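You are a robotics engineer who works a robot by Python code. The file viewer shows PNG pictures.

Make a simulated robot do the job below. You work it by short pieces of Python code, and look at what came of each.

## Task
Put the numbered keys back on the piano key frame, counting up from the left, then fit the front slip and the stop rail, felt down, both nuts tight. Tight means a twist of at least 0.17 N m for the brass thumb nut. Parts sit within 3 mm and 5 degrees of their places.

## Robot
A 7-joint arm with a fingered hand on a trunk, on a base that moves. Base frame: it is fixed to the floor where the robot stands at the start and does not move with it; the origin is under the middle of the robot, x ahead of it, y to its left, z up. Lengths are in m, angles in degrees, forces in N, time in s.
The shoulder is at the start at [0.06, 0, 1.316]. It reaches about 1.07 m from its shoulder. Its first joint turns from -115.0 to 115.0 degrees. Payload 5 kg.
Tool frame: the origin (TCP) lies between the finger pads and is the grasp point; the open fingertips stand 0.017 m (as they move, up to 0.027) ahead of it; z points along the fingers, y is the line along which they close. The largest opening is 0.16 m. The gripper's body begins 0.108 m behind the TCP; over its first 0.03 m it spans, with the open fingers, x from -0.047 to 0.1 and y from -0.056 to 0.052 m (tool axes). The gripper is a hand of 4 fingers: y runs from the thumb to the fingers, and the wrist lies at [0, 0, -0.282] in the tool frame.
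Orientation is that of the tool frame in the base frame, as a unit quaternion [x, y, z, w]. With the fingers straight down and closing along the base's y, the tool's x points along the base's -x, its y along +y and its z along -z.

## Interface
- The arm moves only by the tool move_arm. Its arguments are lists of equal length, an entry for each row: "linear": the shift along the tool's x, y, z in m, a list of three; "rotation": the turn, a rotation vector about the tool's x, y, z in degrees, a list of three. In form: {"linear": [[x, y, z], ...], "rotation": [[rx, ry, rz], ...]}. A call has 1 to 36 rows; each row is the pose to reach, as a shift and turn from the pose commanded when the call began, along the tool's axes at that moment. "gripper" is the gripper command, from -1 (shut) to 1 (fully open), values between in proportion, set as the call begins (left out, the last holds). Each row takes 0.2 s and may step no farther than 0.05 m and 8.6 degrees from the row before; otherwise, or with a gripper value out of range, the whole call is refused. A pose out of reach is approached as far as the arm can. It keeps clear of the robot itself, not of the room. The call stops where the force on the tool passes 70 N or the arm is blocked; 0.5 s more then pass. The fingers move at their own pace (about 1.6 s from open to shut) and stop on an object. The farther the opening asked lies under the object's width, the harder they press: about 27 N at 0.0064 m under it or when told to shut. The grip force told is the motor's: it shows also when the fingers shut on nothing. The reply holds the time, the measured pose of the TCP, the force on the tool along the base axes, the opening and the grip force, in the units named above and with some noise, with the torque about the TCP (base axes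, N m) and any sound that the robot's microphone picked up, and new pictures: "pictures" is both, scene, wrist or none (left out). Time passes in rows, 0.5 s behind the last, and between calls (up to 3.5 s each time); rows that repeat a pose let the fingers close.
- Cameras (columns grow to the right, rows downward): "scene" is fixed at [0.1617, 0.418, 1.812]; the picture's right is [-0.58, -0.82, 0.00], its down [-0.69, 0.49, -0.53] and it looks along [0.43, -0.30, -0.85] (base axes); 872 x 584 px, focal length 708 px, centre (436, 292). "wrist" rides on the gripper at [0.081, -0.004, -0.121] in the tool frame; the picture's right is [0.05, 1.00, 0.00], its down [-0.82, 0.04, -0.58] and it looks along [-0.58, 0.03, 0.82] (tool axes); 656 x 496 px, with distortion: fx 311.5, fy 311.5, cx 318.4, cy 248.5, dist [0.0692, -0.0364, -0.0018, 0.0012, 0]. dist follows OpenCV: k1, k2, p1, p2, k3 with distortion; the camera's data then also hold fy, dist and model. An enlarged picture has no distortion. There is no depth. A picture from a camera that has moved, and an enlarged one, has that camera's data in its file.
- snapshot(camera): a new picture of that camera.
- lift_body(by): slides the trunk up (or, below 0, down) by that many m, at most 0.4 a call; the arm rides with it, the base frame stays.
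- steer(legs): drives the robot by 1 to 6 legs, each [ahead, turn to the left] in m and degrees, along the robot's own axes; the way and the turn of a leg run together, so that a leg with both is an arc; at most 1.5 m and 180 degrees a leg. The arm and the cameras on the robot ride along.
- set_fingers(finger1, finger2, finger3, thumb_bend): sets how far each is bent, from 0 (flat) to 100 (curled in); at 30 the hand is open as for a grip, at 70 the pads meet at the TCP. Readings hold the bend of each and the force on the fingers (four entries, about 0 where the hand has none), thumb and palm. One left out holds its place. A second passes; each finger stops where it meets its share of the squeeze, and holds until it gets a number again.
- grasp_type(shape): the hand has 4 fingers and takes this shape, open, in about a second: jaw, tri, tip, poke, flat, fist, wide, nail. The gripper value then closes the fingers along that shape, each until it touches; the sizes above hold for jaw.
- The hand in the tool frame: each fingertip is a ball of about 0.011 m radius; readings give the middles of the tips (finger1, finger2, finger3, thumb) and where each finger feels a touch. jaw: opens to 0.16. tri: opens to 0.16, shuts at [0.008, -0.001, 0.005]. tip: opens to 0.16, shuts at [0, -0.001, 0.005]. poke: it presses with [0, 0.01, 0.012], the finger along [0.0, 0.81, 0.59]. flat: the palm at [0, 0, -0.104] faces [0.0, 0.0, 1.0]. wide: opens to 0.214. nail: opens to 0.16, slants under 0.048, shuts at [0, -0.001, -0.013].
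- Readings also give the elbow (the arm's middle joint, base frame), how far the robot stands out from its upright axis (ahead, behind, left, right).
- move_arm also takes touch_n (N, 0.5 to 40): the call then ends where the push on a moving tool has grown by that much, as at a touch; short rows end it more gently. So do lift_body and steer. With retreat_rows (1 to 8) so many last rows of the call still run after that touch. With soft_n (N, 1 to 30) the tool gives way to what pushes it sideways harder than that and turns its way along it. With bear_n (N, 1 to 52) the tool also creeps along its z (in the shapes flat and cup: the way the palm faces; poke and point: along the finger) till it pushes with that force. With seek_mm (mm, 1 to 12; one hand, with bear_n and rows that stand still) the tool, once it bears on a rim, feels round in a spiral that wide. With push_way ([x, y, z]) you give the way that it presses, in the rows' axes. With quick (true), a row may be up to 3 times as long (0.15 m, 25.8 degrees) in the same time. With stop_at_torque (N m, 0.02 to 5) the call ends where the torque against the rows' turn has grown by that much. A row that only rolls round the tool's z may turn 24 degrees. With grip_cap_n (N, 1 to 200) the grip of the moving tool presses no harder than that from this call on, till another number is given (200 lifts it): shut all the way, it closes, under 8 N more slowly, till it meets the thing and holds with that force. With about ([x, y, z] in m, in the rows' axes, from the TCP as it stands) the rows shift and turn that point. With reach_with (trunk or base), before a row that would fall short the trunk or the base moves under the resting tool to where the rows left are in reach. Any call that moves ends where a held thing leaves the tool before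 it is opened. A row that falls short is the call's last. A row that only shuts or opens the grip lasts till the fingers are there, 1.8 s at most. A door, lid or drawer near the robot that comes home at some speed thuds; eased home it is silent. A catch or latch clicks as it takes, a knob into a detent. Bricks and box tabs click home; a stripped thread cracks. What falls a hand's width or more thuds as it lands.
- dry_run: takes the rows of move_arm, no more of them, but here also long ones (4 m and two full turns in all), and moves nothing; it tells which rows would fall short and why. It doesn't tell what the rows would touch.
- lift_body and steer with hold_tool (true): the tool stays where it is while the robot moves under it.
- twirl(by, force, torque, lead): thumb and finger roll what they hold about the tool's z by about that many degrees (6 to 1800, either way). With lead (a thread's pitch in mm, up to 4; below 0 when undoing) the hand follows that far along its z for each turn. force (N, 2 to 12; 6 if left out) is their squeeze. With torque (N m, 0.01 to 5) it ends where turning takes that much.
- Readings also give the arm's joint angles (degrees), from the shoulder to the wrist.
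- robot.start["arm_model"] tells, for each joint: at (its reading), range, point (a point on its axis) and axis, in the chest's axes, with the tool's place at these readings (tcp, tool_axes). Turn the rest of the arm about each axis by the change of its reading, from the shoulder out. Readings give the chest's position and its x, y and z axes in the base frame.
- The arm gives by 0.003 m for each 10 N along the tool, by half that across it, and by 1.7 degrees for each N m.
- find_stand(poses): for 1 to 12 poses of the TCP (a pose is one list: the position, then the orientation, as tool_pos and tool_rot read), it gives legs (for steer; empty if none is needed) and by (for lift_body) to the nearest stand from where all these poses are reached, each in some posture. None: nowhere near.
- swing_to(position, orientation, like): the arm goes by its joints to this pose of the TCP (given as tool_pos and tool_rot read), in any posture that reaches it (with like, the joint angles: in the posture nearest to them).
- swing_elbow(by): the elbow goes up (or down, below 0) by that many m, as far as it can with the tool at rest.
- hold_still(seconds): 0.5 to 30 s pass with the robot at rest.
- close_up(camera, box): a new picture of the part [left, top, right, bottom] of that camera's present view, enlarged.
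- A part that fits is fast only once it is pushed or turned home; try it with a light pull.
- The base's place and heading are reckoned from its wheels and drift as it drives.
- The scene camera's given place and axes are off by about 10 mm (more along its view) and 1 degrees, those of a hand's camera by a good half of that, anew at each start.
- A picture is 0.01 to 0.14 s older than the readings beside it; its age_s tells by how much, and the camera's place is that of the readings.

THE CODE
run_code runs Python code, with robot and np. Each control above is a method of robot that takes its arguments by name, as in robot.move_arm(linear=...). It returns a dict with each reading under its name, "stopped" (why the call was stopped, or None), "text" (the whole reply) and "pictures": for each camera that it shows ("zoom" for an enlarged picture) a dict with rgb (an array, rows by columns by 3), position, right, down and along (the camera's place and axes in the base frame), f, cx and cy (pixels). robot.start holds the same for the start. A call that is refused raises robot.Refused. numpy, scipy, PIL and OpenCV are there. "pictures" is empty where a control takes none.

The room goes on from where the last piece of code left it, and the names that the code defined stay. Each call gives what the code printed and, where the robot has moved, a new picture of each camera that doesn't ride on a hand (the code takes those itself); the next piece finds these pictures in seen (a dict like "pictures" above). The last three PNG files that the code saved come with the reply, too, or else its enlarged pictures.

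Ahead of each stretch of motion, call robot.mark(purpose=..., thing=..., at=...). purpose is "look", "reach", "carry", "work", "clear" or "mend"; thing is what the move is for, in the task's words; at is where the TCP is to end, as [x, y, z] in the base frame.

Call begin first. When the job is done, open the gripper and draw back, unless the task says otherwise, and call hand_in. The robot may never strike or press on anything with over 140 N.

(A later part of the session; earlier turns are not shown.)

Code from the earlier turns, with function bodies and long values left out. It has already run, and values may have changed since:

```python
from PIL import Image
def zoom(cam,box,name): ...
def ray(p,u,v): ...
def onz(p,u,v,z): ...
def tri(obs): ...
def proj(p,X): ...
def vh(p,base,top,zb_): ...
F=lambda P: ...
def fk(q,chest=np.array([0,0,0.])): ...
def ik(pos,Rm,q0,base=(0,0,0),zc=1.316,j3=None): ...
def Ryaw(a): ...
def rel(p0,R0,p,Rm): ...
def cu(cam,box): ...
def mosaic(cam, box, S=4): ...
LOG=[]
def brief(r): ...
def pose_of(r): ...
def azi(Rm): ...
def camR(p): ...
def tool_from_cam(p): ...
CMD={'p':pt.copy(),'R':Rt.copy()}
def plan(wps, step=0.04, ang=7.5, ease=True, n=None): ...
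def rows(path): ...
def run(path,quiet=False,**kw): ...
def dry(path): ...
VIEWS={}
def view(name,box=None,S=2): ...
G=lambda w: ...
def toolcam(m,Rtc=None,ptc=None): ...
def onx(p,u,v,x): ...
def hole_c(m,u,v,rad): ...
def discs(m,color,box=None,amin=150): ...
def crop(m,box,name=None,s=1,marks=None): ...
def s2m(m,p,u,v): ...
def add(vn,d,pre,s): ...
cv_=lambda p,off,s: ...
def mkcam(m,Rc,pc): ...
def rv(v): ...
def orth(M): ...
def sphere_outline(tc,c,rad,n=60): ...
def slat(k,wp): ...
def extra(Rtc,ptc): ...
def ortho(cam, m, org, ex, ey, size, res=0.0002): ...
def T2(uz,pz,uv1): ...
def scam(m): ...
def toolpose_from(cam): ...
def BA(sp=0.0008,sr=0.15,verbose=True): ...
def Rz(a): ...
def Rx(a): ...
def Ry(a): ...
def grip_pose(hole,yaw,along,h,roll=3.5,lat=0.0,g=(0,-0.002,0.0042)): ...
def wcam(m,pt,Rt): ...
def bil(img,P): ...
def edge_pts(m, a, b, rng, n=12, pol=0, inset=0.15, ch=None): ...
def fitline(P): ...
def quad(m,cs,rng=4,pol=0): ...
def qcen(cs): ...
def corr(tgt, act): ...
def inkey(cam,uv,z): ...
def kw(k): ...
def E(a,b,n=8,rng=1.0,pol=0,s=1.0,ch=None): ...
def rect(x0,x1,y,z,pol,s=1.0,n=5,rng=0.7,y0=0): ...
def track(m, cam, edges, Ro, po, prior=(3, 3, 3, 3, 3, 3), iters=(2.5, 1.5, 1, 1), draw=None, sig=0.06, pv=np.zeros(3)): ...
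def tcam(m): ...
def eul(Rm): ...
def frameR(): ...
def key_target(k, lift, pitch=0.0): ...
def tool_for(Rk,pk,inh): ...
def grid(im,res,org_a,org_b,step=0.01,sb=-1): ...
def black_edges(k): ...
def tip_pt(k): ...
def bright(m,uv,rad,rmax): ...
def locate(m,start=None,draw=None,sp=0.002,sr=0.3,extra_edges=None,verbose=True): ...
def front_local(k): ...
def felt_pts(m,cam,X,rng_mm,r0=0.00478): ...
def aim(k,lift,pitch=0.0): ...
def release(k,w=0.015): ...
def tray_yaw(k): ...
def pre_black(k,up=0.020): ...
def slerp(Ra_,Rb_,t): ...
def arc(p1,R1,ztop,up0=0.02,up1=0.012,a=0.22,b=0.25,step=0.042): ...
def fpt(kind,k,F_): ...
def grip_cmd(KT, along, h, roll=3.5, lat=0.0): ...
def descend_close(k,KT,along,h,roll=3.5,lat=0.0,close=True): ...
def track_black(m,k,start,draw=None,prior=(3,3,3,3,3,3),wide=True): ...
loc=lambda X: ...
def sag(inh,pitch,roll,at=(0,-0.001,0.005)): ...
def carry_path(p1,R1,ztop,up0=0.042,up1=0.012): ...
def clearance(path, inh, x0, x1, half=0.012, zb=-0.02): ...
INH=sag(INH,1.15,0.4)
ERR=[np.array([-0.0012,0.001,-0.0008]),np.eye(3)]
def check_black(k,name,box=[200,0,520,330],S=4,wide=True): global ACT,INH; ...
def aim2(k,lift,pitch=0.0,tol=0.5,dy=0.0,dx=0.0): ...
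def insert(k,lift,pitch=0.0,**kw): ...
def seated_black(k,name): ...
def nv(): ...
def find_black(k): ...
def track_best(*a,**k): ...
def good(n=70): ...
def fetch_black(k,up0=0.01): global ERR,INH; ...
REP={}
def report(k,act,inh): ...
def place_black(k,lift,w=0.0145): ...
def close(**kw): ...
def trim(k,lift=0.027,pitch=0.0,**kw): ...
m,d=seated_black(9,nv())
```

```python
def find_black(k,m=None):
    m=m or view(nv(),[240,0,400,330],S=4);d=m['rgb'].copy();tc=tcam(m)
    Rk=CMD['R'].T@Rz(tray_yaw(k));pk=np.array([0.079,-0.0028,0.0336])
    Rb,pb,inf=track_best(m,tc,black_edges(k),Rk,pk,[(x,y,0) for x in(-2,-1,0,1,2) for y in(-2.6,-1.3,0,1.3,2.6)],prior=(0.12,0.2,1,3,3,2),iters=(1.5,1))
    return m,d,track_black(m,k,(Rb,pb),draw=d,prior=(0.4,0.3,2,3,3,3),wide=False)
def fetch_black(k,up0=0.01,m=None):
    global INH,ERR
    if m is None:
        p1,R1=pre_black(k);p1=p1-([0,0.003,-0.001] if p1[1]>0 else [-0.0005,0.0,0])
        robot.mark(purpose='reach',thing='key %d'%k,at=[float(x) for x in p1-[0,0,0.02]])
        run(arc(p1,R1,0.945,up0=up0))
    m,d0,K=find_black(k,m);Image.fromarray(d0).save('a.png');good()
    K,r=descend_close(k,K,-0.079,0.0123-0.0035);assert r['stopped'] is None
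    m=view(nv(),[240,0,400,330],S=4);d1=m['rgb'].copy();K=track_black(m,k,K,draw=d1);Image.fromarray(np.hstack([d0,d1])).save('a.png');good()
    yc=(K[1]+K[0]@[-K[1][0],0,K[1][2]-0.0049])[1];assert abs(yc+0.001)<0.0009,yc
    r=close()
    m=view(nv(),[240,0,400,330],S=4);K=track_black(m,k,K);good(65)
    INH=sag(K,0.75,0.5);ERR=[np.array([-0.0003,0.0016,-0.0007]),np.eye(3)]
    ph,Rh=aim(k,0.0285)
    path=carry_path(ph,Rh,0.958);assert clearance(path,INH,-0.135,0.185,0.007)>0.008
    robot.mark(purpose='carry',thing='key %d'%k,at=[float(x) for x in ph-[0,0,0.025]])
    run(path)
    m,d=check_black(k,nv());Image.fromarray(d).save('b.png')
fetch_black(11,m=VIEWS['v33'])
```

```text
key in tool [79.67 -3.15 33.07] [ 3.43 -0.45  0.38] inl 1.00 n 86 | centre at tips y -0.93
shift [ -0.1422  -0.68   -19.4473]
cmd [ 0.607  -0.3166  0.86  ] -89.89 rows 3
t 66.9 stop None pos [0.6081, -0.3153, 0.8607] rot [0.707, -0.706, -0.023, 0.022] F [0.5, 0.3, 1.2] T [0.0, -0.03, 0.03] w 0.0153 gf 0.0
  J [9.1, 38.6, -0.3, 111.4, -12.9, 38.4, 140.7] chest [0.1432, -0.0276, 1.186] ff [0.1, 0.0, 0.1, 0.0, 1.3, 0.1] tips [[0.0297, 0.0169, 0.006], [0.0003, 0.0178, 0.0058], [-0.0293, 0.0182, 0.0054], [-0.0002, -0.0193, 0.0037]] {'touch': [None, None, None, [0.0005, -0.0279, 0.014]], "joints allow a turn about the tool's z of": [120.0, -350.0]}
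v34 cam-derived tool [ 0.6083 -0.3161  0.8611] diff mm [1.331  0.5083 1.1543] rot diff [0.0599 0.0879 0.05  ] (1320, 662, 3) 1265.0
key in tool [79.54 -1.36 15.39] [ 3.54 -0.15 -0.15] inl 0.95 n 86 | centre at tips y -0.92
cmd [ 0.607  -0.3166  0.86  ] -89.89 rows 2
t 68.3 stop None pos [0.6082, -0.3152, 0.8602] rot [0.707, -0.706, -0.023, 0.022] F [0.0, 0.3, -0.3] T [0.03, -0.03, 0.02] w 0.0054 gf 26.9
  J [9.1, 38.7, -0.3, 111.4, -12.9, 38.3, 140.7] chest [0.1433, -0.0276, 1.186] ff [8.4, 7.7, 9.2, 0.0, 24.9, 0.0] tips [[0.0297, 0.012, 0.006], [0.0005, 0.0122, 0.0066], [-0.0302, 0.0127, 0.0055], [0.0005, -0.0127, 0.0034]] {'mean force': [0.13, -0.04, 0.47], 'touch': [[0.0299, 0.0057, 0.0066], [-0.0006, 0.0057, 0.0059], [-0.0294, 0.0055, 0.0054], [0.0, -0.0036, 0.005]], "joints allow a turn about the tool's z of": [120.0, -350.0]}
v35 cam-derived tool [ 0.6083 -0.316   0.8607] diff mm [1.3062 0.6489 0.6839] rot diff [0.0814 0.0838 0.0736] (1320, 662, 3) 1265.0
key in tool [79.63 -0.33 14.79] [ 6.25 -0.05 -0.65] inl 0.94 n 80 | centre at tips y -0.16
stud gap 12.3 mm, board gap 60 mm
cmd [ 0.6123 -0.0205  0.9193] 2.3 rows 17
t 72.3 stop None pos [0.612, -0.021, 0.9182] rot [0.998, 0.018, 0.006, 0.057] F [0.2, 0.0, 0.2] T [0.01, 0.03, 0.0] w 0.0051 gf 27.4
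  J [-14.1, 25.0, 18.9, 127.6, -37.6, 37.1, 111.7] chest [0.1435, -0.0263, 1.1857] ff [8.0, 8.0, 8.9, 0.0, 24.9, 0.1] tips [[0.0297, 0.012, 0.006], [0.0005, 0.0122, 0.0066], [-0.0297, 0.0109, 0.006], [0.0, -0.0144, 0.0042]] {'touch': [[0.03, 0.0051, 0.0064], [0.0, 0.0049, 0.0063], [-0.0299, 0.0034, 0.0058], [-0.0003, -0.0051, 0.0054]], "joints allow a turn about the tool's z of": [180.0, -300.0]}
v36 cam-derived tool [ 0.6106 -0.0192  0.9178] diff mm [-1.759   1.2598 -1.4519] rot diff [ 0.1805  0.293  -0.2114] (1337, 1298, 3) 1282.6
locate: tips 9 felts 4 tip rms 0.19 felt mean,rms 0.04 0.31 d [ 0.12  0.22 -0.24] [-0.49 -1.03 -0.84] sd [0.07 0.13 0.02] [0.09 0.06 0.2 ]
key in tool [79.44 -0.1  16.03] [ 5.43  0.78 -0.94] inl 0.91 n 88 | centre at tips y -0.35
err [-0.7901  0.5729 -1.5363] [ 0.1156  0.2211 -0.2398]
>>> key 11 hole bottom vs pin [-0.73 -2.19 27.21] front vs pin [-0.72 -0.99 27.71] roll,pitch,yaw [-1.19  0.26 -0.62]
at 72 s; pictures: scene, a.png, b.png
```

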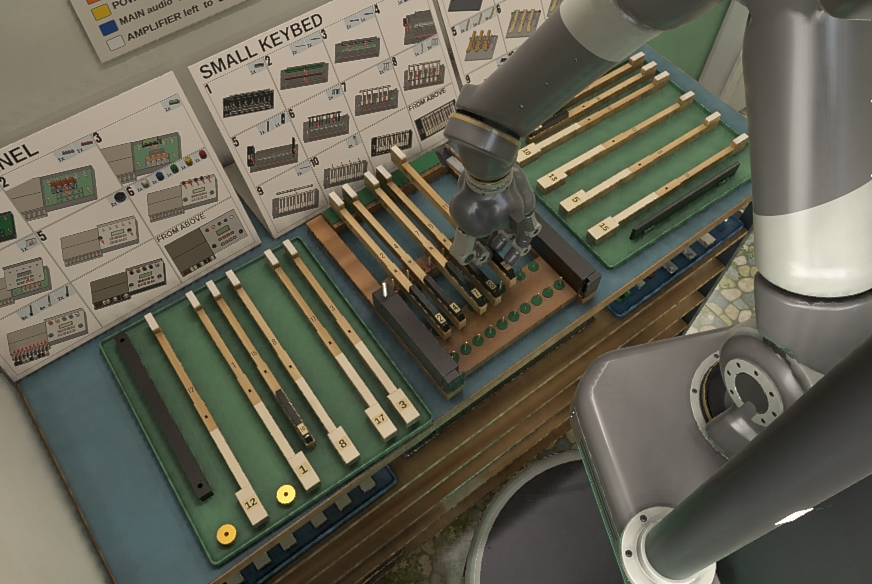

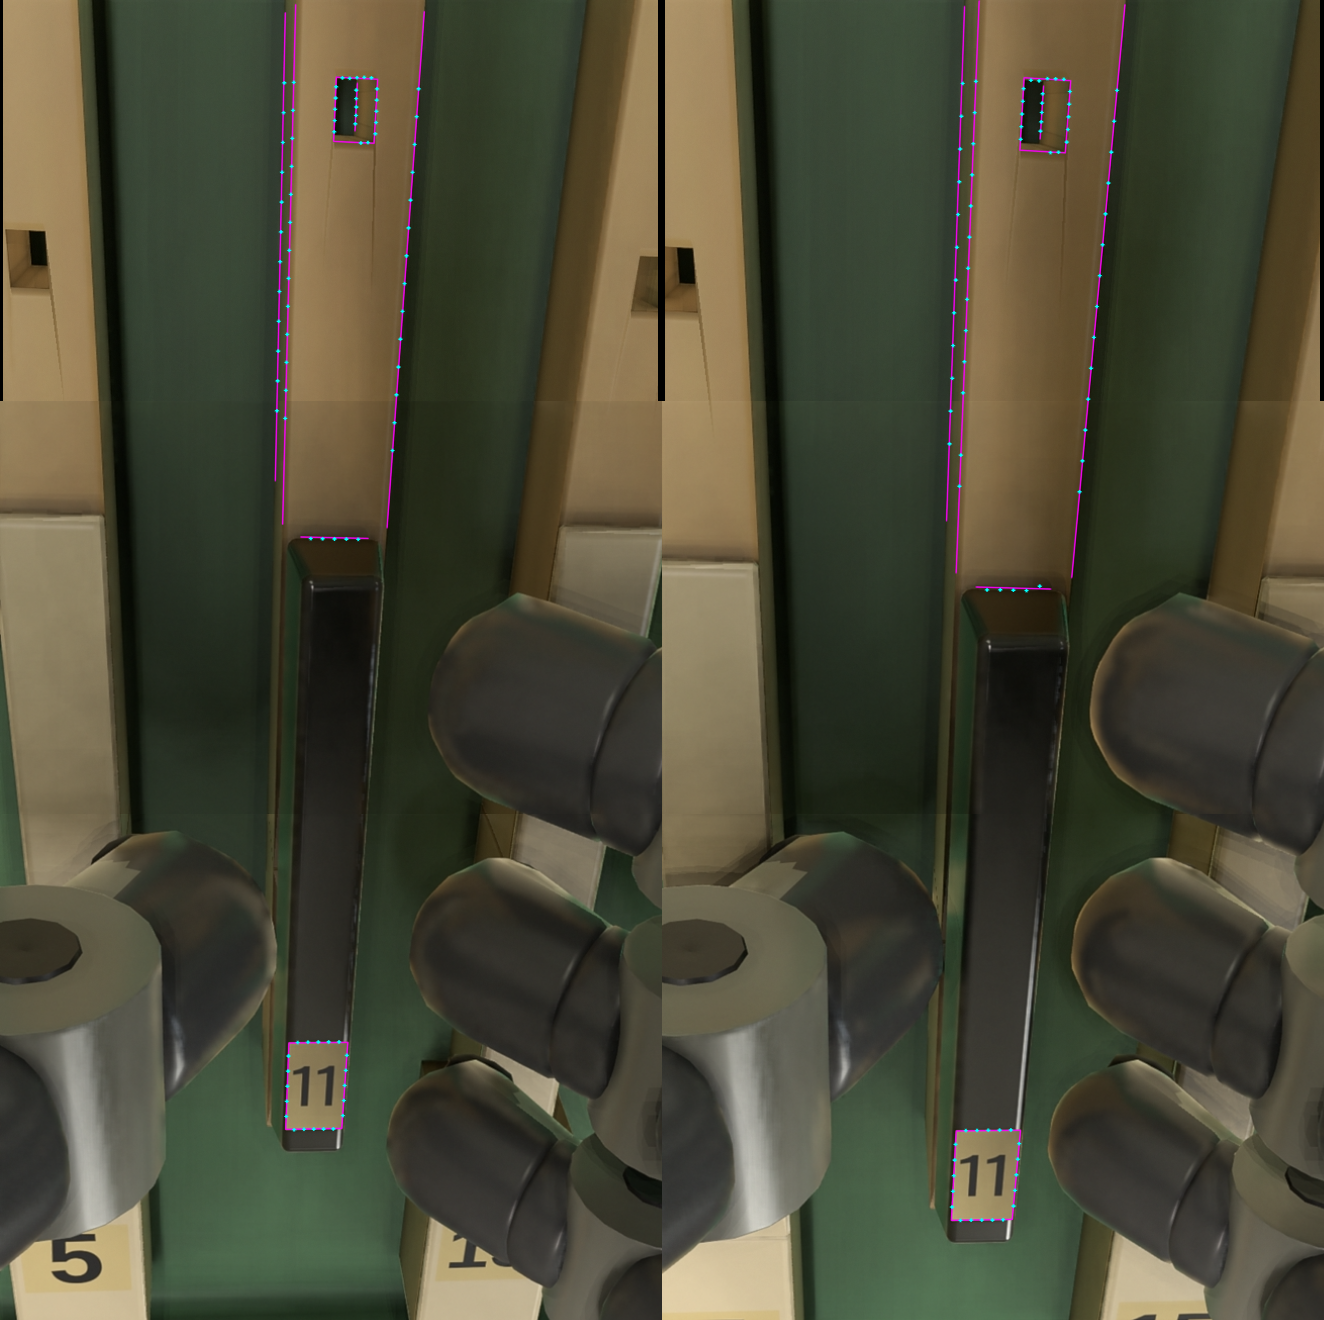

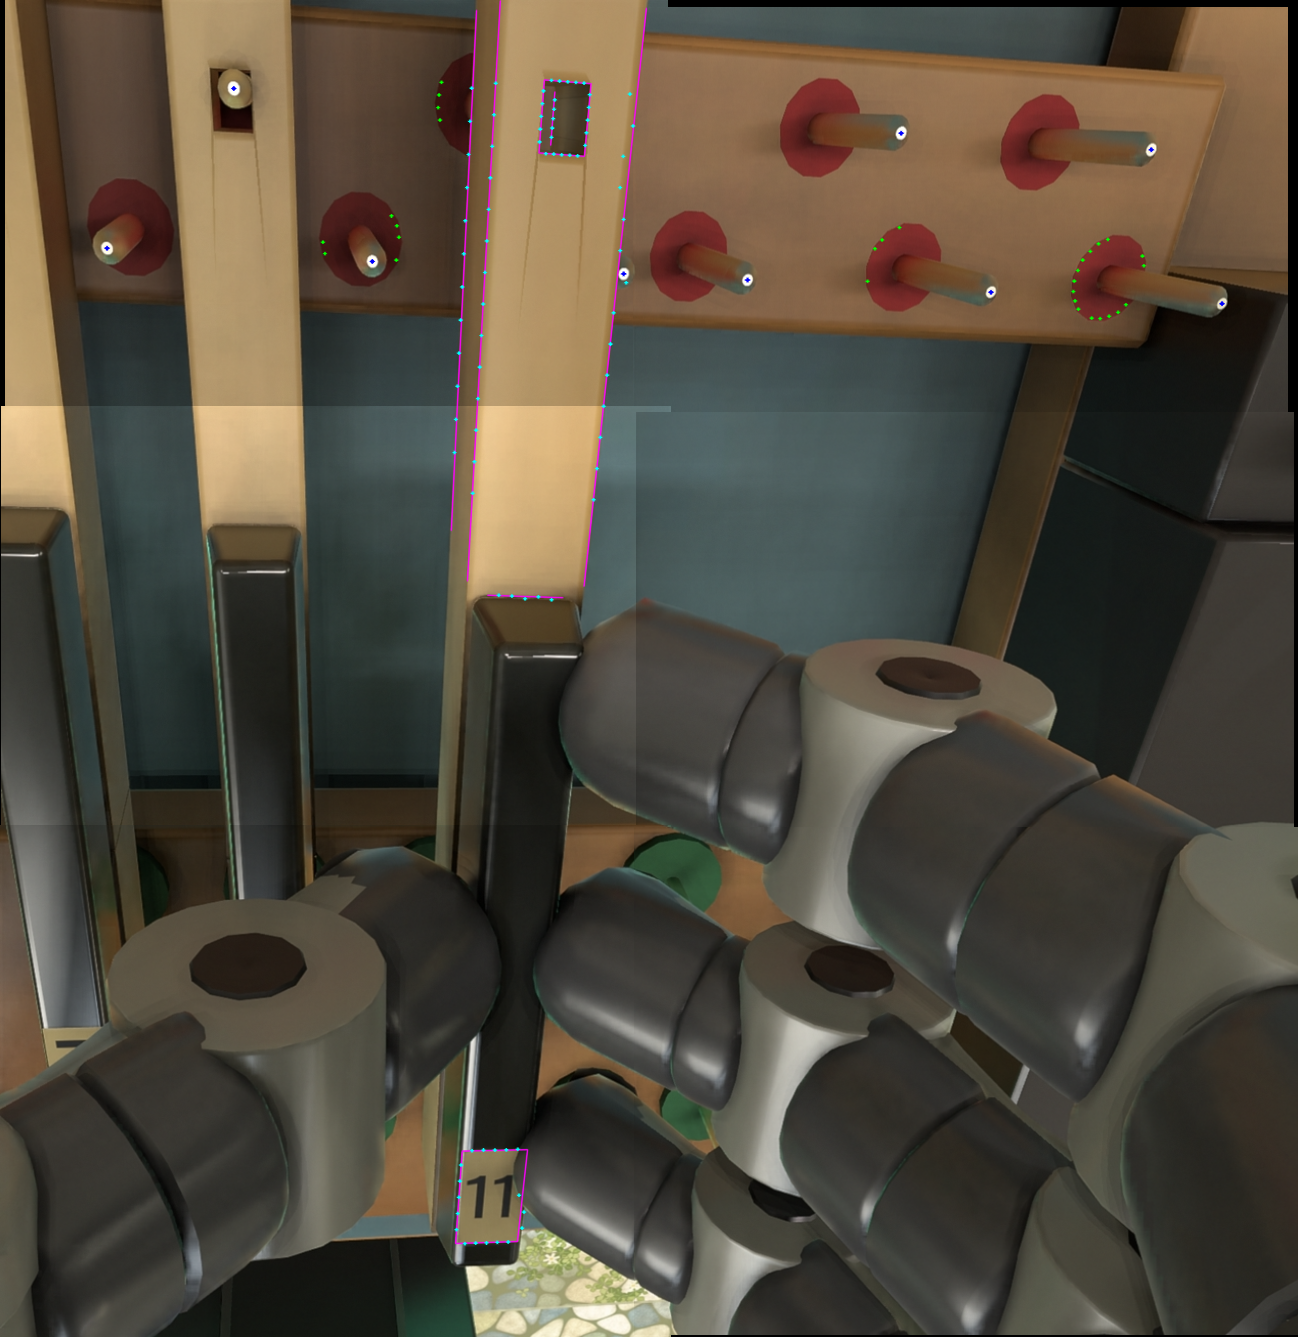

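```python
def put_black(k,lift,w=0.0145):
    if abs(REP['b'][1])>1.3 or abs(REP['b'][0])>1.6 or abs(REP['e'][2])>0.5 or abs(REP['e'][0])>1.0:
        trim(k,0.0268);m,d=check_black(k,nv(),wide=False)
        assert abs(REP['b'][1])<1.3 and abs(REP['b'][0])<1.6
    r=insert(k,lift,dy=-0.0001);assert r['stopped'] is None
    m,d=check_black(k,nv(),wide=False);Image.fromarray(d).save('a.png')
    assert abs(REP['b'][2]-lift*1e3)<1.6 and abs(REP['f'][2]-lift*1e3)<1.9 and abs(REP['f'][1])<0.9 and REP['f'][2]<9.7
    r=release(k,w)
    m,d=seated_black(k,nv());Image.fromarray(d).save('a.png')
put_black(11,0.008)
```

```text
cmd [ 0.613  -0.0197  0.9189] 2.92 rows 1
t 72.8 stop None pos [0.6133, -0.0192, 0.9168] rot [0.998, 0.024, 0.007, 0.054] F [0.1, 0.0, 0.1] T [-0.01, 0.07, -0.04] w 0.0051 gf 26.9
  J [-13.7, 25.0, 19.2, 127.7, -37.3, 36.7, 110.8] chest [0.1437, -0.0264, 1.1857] ff [8.0, 8.0, 8.9, 0.1, 24.8, 0.1] tips [[0.0297, 0.012, 0.006], [0.0005, 0.0122, 0.0066], [-0.0297, 0.0109, 0.006], [0.0, -0.0144, 0.0042]] {'touch': [[0.0303, 0.0052, 0.0062], [-0.0004, 0.0048, 0.0066], [-0.0304, 0.0038, 0.006], [-0.0008, -0.0052, 0.0047]], "joints allow a turn about the tool's z of": [180.0, -300.0]}
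v37 cam-derived tool [ 0.6124 -0.0166  0.9171] diff mm [-0.608   3.0582 -1.7499] rot diff [-0.1469  0.0812 -0.0136] (1337, 1298, 3) 1282.6
locate: tips 9 felts 4 tip rms 0.2 felt mean,rms 0.05 0.37 d [-0.3  -0.12  0.11] [ 0.11  0.37 -0.09] sd [0.07 0.11 0.02] [0.08 0.06 0.18]
key in tool [79.44 -0.09 16.01] [ 5.38  0.77 -0.94] inl 0.92 n 89 | centre at tips y -0.36
err [-0.6776  0.9415 -1.626 ] [-0.185   0.0979 -0.1296]
>>> key 11 hole bottom vs pin [ 0.15  0.22 26.89] front vs pin [ 0.15  0.01 27.15] roll,pitch,yaw [-0.86  0.13  0.11]
STOPPED time_s: 74.1
tool_pos: [0.6141, -0.0198, 0.9135]
tool_rot: [0.998, 0.025, 0.007, 0.05]
contact_force: [-0.7, -0.1, -0.6]
wrist_torque: [0.0, 0.06, -0.01]
grip_width: 0.0051
gripper_force: 26.9
shape: jaw
bend: [69.0, 69.0, 69.0, 69.0]
finger forces: [8.3, 8.2, 9.2, 0.1, 25.7, 0.0]
fingertips: [[0.0297, 0.012, 0.006], [0.0005, 0.0122, 0.0066], [-0.0297, 0.0109, 0.006], [0.0, -0.0144, 0.0042]]
touch: [[0.0302, 0.0045, 0.0066], [0.0, 0.0053, 0.0055], [-0.0296, 0.0047, 0.0059], [-0.0004, -0.0045, 0.0049]]
joint angles: [-13.6, 25.5, 19.0, 127.8, -37.1, 35.6, 110.8]
elbow: [0.3982, -0.0713, 1.5216]
joints allow a turn about the tool's z of: [180.0, -300.0]
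trunk travel left (down, up): [-0.796, 0.194]
robot x, y, heading: [0.1428, -0.0255, -22.8]
stands out: [0.522, 0.302, 0.345, 0.345]
chest position: [0.1439, -0.0264, 1.1857]
chest axes: [[0.9238, -0.3829, -0.0003], [0.3829, 0.9238, -0.0002], [0.0004, 0.0, 1.0]]
stopped in row 3: the force on the tool changed by as much as was asked; the commanded pose now lies on the row's line, as far along as the tool got
cmd [ 0.613  -0.0197  0.9189] 2.92 rows 4
t 74.1 stop stopped in row 3: the force on the tool changed by as much as was asked; the commanded pose now lies on the row's line, as far along as the tool got pos [0.6141, -0.0198, 0.9135] rot [0.998, 0.025, 0.007, 0.05] F [-0.7, -0.1, -0.6] T [0.0, 0.06, -0.01] w 0.0051 gf 26.9
  J [-13.6, 25.5, 19.0, 127.8, -37.1, 35.6, 110.8] chest [0.1439, -0.0264, 1.1857] ff [8.3, 8.2, 9.2, 0.1, 25.7, 0.0] tips [[0.0297, 0.012, 0.006], [0.0005, 0.0122, 0.0066], [-0.0297, 0.0109, 0.006], [0.0, -0.0144, 0.0042]] {'touch': [[0.0302, 0.0045, 0.0066], [0.0, 0.0053, 0.0055], [-0.0296, 0.0047, 0.0059], [-0.0004, -0.0045, 0.0049]], "joints allow a turn about the tool's z of": [180.0, -300.0], 'stopped in row 3': "the force on the tool changed by as much as was asked; the commanded pose now lies on the row's line, as far along as the tool got"}
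Traceback (most recent call last):
  File "code54", line 11, in <module>
    put_black(11,0.008)
    ~~~~~~~~~^^^^^^^^^^
  File "code54", line 6, in put_black
    r=insert(k,lift,dy=-0.0001);assert r['stopped'] is None
                                       ^^^^^^^^^^^^^^^^^^^^
AssertionError
at 74 s; pictures: scene, 387_zoom.png, 388_zoom.png, 389_zoom.png
```

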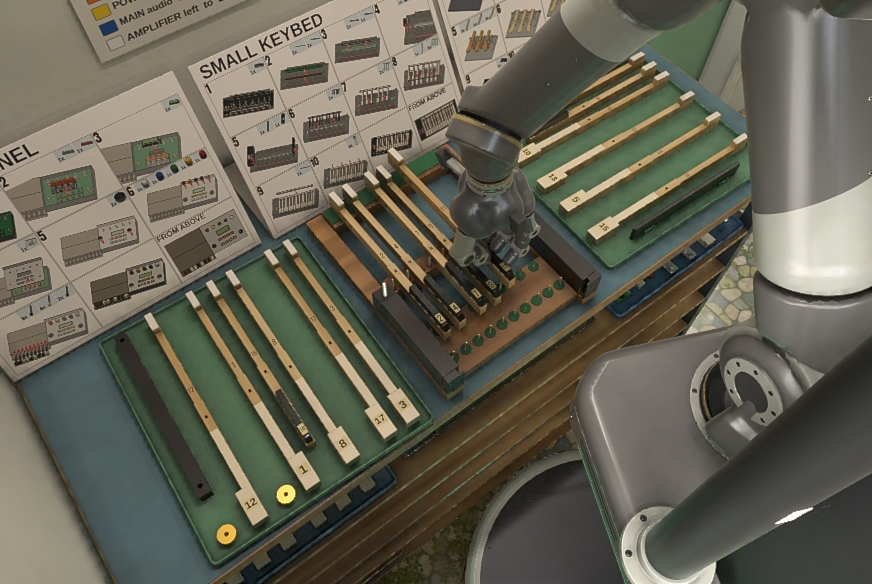

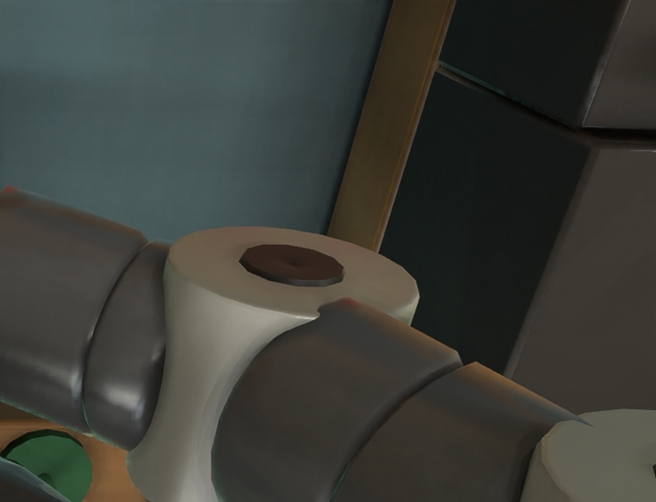

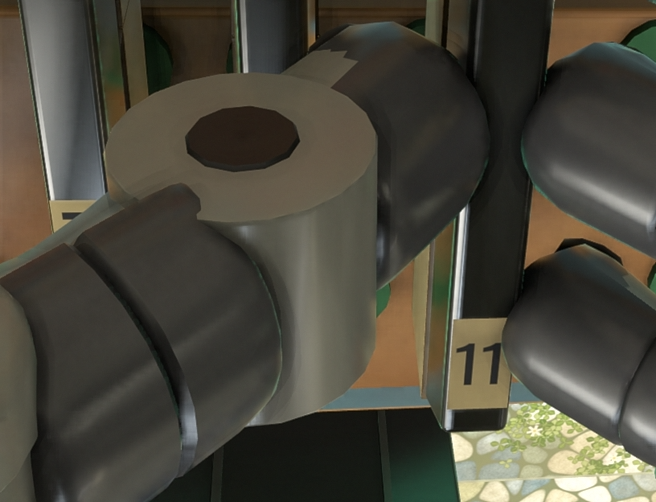

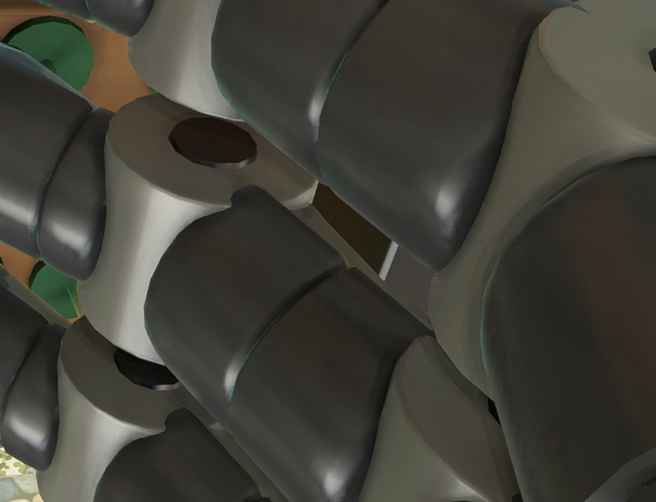

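```python
pc,Rc=aim2(11,0.008,dy=-0.0001)
CMD['p']=np.r_[pc[:2],0.9135+0.0012];CMD['R']=Rc
e0=[ERR[0].copy(),ERR[1].copy()]
m,d=check_black(11,nv(),wide=False);Image.fromarray(d).save('a.png')
print(robot.dry_run(linear=[[0,0,0]],rotation=[[0,0,0]])['text'])
print([CMD['p']+CMD['R']@t for t in np.array(LOG[-1][2]['fingertips'])])
zz=zoom('wrist',[300,0,390,68],'b.png')
```

```text
v38 cam-derived tool [ 0.6134 -0.0191  0.9128] diff mm [ 0.524   1.0086 -1.9132] rot diff [-0.0105 -0.0394  0.2219] (1337, 1298, 3) 1282.6
locate: tips 9 felts 3 tip rms 0.18 felt mean,rms 0.04 0.4 d [ 0.09 -0.14  0.29] [1.03 0.14 0.04] sd [0.07 0.12 0.02] [0.08 0.06 0.18]
key in tool [79.41 -0.12 16.05] [ 5.23  0.8  -0.94] inl 0.94 n 88 | centre at tips y -0.40
err [ 0.3496  1.0863 -1.5854] [-0.0954 -0.047   0.162 ]
>>> key 11 hole bottom vs pin [ 1.07  0.36 22.94] front vs pin [ 1.07 -0.21 22.96] roll,pitch,yaw [-0.56  0.01  0.29]
every row is in reach
fingertips at the last pose, as now bent (base frame): [[0.645, -0.031, 0.909], [0.615, -0.033, 0.909], [0.585, -0.033, 0.908], [0.613, -0.006, 0.908]]
[array([ 0.6432, -0.0312,  0.9103]), array([ 0.614 , -0.0329,  0.9094]), array([ 0.5838, -0.033 ,  0.9095]), array([ 0.6122, -0.0063,  0.9091])]
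at 74 s; pictures: scene, a.png, b.png
```

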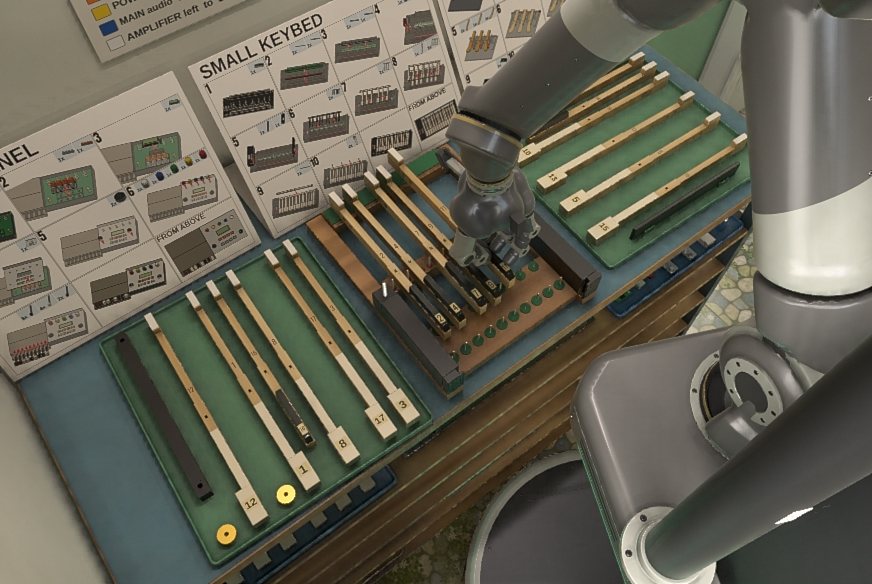

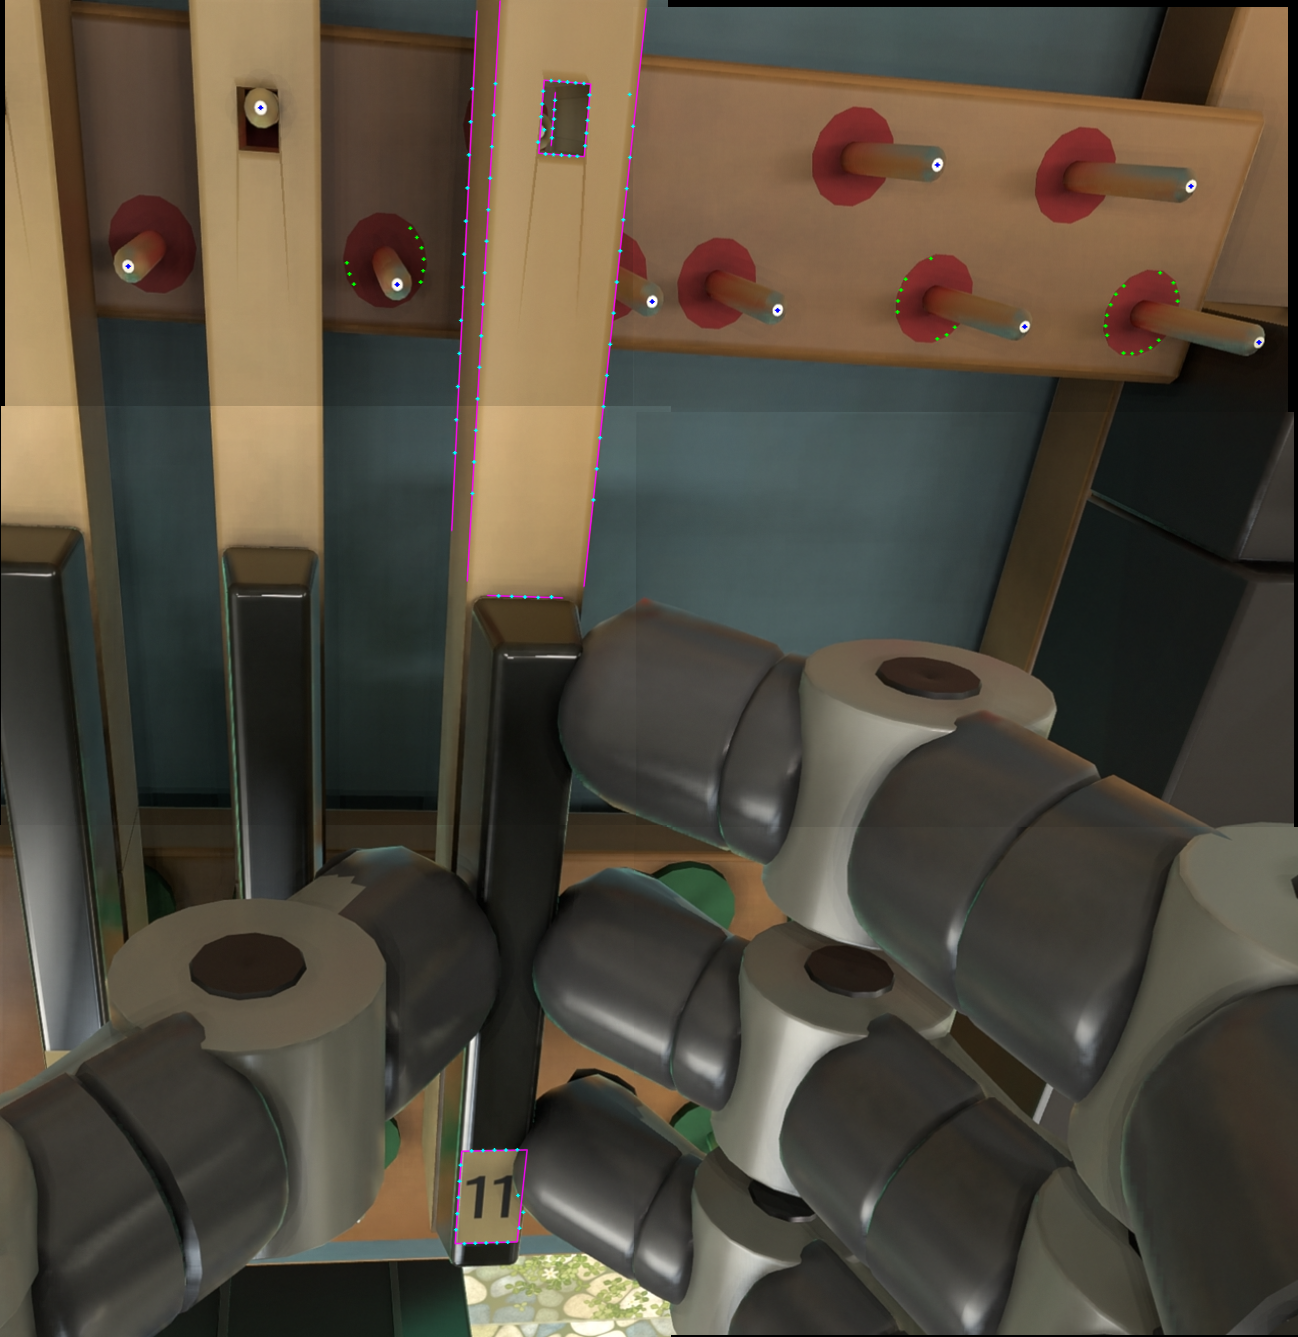

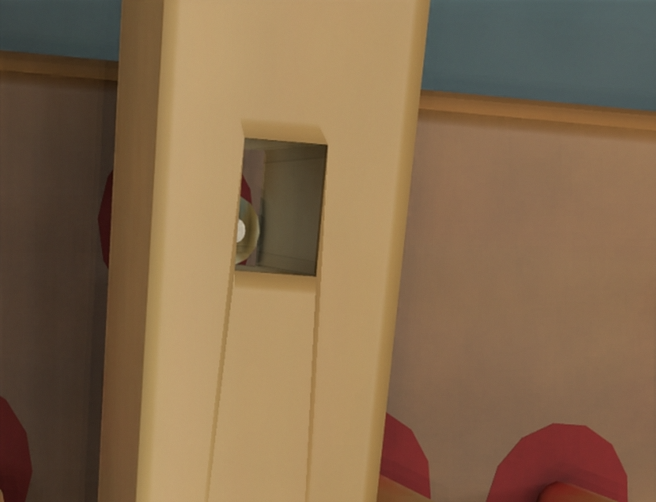

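```python
CMD['p'][2]-=0.0007;ERR[0][2]+=0.0007
def run(path,quiet=False,**kw):
    L,Q=rows(path);prev=[(CMD['p'].copy(),CMD['R'].copy())]+list(path)
    r=robot.move_arm(linear=L,rotation=Q,**kw)
    if r['stopped'] is None: CMD['p'],CMD['R']=np.array(path[-1][0]),np.array(path[-1][1])
    else:
        print('STOPPED',r['stopped'])
        # the command lies on the path, about where the tool is
        tp=np.array(r['tool_pos'])-[0,0.001,-0.0006];best=None
        for (a,Ra_),(b,Rb_) in zip(prev[:-1],prev[1:]):
            for t in np.linspace(0,1,41):
                q=a+(b-a)*t;e=np.linalg.norm((q-tp)*[0.3,0.3,1])
                if best is None or e<best[0]: best=(e,q,Ra_,Rb_,t)
        CMD['p']=best[1];CMD['R']=slerp(best[2],best[3],best[4])
    LOG.append((CMD['p'].copy(),CMD['R'].copy(),{k:v for k,v in r.items() if k!='pictures'}))
    if not quiet:
        print('t',r['time_s'],'cmd',CMD['p'],round(azi(CMD['R']),2),'rows',len(L),'pos',r['tool_pos'],'F',r['contact_force'],'T',r['wrist_torque'],'w',r['grip_width'],'ff',r['finger forces'],'J7',r['joint angles'][6],{k:v for k,v in r.items() if k not in robot.start and k not in('text','touch',"joints allow a turn about the tool's z of")})
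    return r
pc,Rc=aim2(11,0.008,dy=-0.0001,dx=0.0002)
r=run([(pc+[0,0,z],Rc) for z in (0.012,0.005,0)],touch_n=4)
m,d=check_black(11,nv(),wide=False)
assert r['stopped'] is None and REP['f'][2]<9.7 and abs(REP['f'][1])<0.9
r=release(11,0.0145)
m,d=seated_black(11,nv());Image.fromarray(d).save('a.png')
```

```text
t 75.2 cmd [ 0.612  -0.0203  0.8991] 2.51 rows 3 pos [0.6119, -0.0204, 0.8991] F [0.8, -0.6, 1.0] T [0.01, 0.04, -0.02] w 0.0051 ff [8.8, 8.1, 9.0, 0.1, 27.3, 0.0] J7 113.3 {}
v39 cam-derived tool [ 0.6113 -0.0186  0.8985] diff mm [-0.6592  1.7904 -0.5254] rot diff [-0.091  -0.01   -0.0188] (1337, 1298, 3) 1282.6
locate: tips 9 felts 3 tip rms 0.13 felt mean,rms -0.05 0.43 d [-0.06  0.07 -0.19] [-1.22 -0.05  0.72] sd [0.08 0.11 0.03] [0.04 0.05 0.18]
key in tool [79.44 -0.18 16.04] [ 5.48  0.8  -0.93] inl 0.92 n 88 | centre at tips y -0.40
err [-0.8659  1.0359 -0.162 ] [-0.1576  0.0276 -0.0305]
>>> key 11 hole bottom vs pin [-1.04 -0.36  8.62] front vs pin [-1.04 -0.    8.79] roll,pitch,yaw [-0.31  0.09 -0.19]
t 76.5 cmd [ 0.612  -0.0203  0.8991] 2.51 rows 1 pos [0.6121, -0.0206, 0.8995] F [0.9, -2.4, 1.7] T [-0.02, -0.06, 0.02] w 0.0129 ff [0.0, 0.1, 0.0, 0.0, 3.3, 0.1] J7 113.4 {'mean force': [-0.04, -2.06, 1.42]}
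v40 cam-derived tool [ 0.6109 -0.0196  0.898 ] diff mm [-1.0345  0.7724 -1.0698] rot diff [-0.0572 -0.0341 -0.0989] (1337, 1298, 3) 1282.6
key in tool [79.41 -2.22 24.36] [ 5.82  0.7  -0.51] inl 0.91 n 89 | centre at tips y -0.95
>>> key 11 hole bottom vs pin [-0.98  0.22  0.15] front vs pin [-0.98 -0.2   0.14] roll,pitch,yaw [-0.   -0.01  0.22]
at 77 s; pictures: scene, a.png
```

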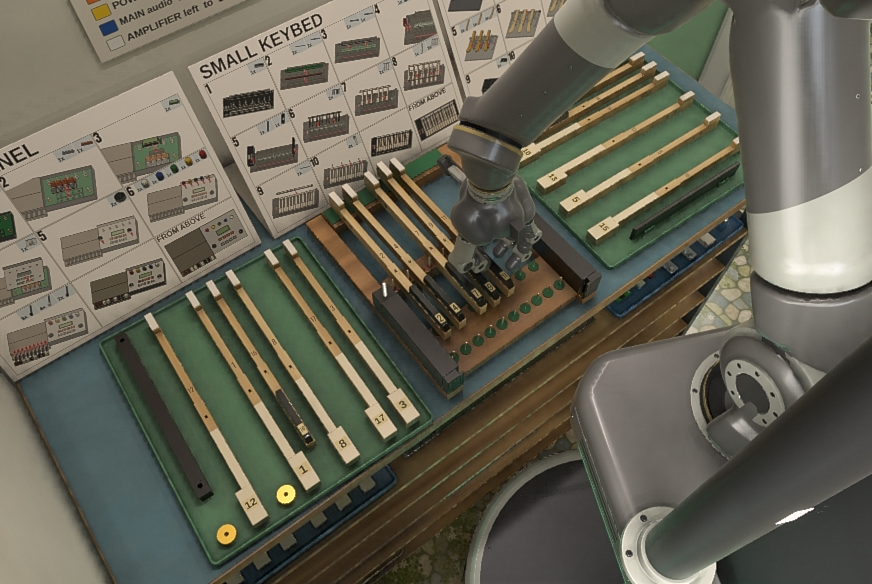

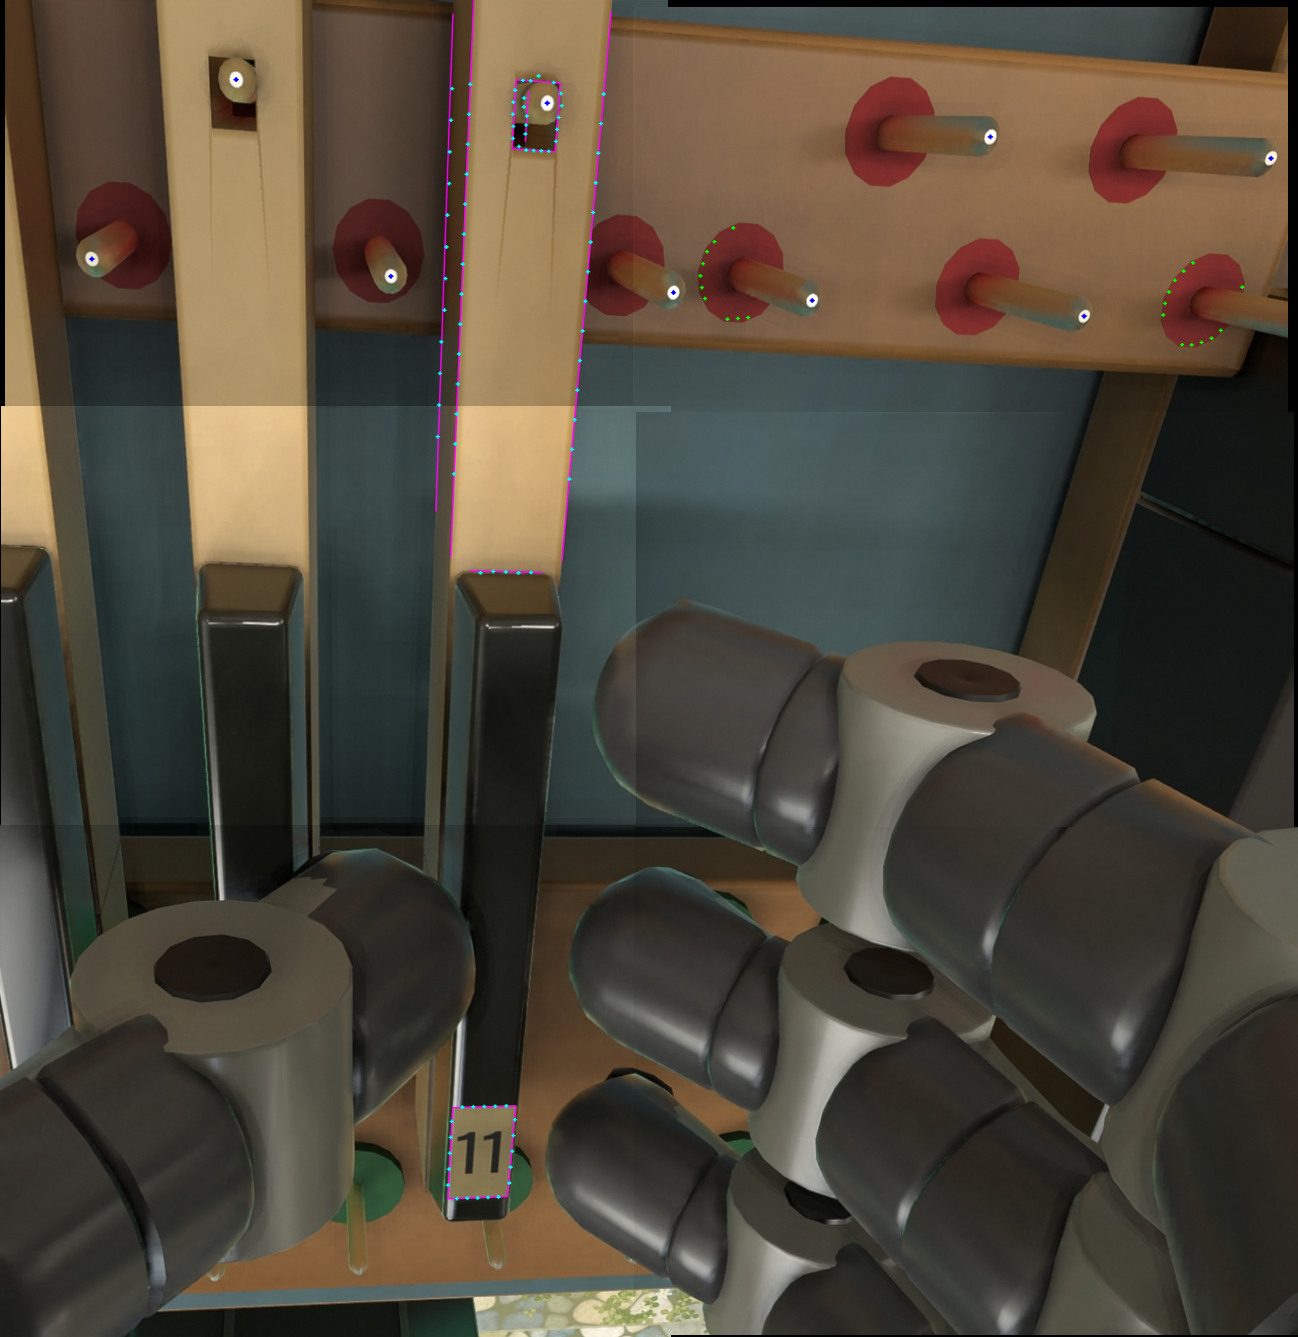

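```python
def insert(k,lift,pitch=0.0,**kw):
    pc,Rc=aim2(k,lift,pitch,**kw);z=pc[2]-lift
    L=[0.0262,0.0225]+([0.013] if lift<0.0105 else [])+([0.008] if lift<0.005 else [])+[lift]
    return run([(np.r_[pc[:2],z+l],Rc) for l in L],touch_n=4.5)
fetch_black(14,up0=0.02)
```

```text
t 80.2 cmd [ 0.8061 -0.3164  0.8794] -90.3 rows 16 pos [0.8086, -0.3158, 0.8783] F [-0.5, 0.3, -0.5] T [-0.02, -0.02, 0.02] w 0.0155 ff [0.0, 0.0, 0.1, 0.0, 0.0, 0.1] J7 140.2 {}
v41 cam-derived tool [ 0.8075 -0.3158  0.8776] diff mm [ 1.3097  0.6338 -1.8756] rot diff [ 0.0607  0.2059 -0.0322] (1320, 662, 3) 1265.0
key in tool [79.68 -1.84 32.85] [ 3.64 -0.29  0.36] inl 0.96 n 90 | centre at tips y 0.44
shift [ -1.3951  -0.6757 -19.1455]
t 81.4 cmd [ 0.8047 -0.3171  0.8603] -89.92 rows 3 pos [0.806, -0.3159, 0.8595] F [0.0, 0.5, 0.6] T [0.0, -0.01, -0.01] w 0.0156 ff [0.0, 0.2, 0.3, 0.1, 0.1, 0.0] J7 140.4 {}
v42 cam-derived tool [ 0.8054 -0.3148  0.8596] diff mm [ 0.6211  2.2748 -0.6638] rot diff [-0.0467  0.2857  0.1622] (1320, 662, 3) 1265.0
key in tool [80.13 -2.24 13.97] [ 3.37 -0.19 -0.15] inl 0.98 n 90 | centre at tips y -1.91
Traceback (most recent call last):
  File "code57", line 6, in <module>
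    fetch_black(14,up0=0.02)
    ~~~~~~~~~~~^^^^^^^^^^^^^
  File "code53", line 16, in fetch_black
    yc=(K[1]+K[0]@[-K[1][0],0,K[1][2]-0.0049])[1];assert abs(yc+0.001)<0.0009,yc
                                                         ^^^^^^^^^^^^^^^^^^^^
AssertionError: -0.0019119790519577268
at 81 s; pictures: scene, a.png
```

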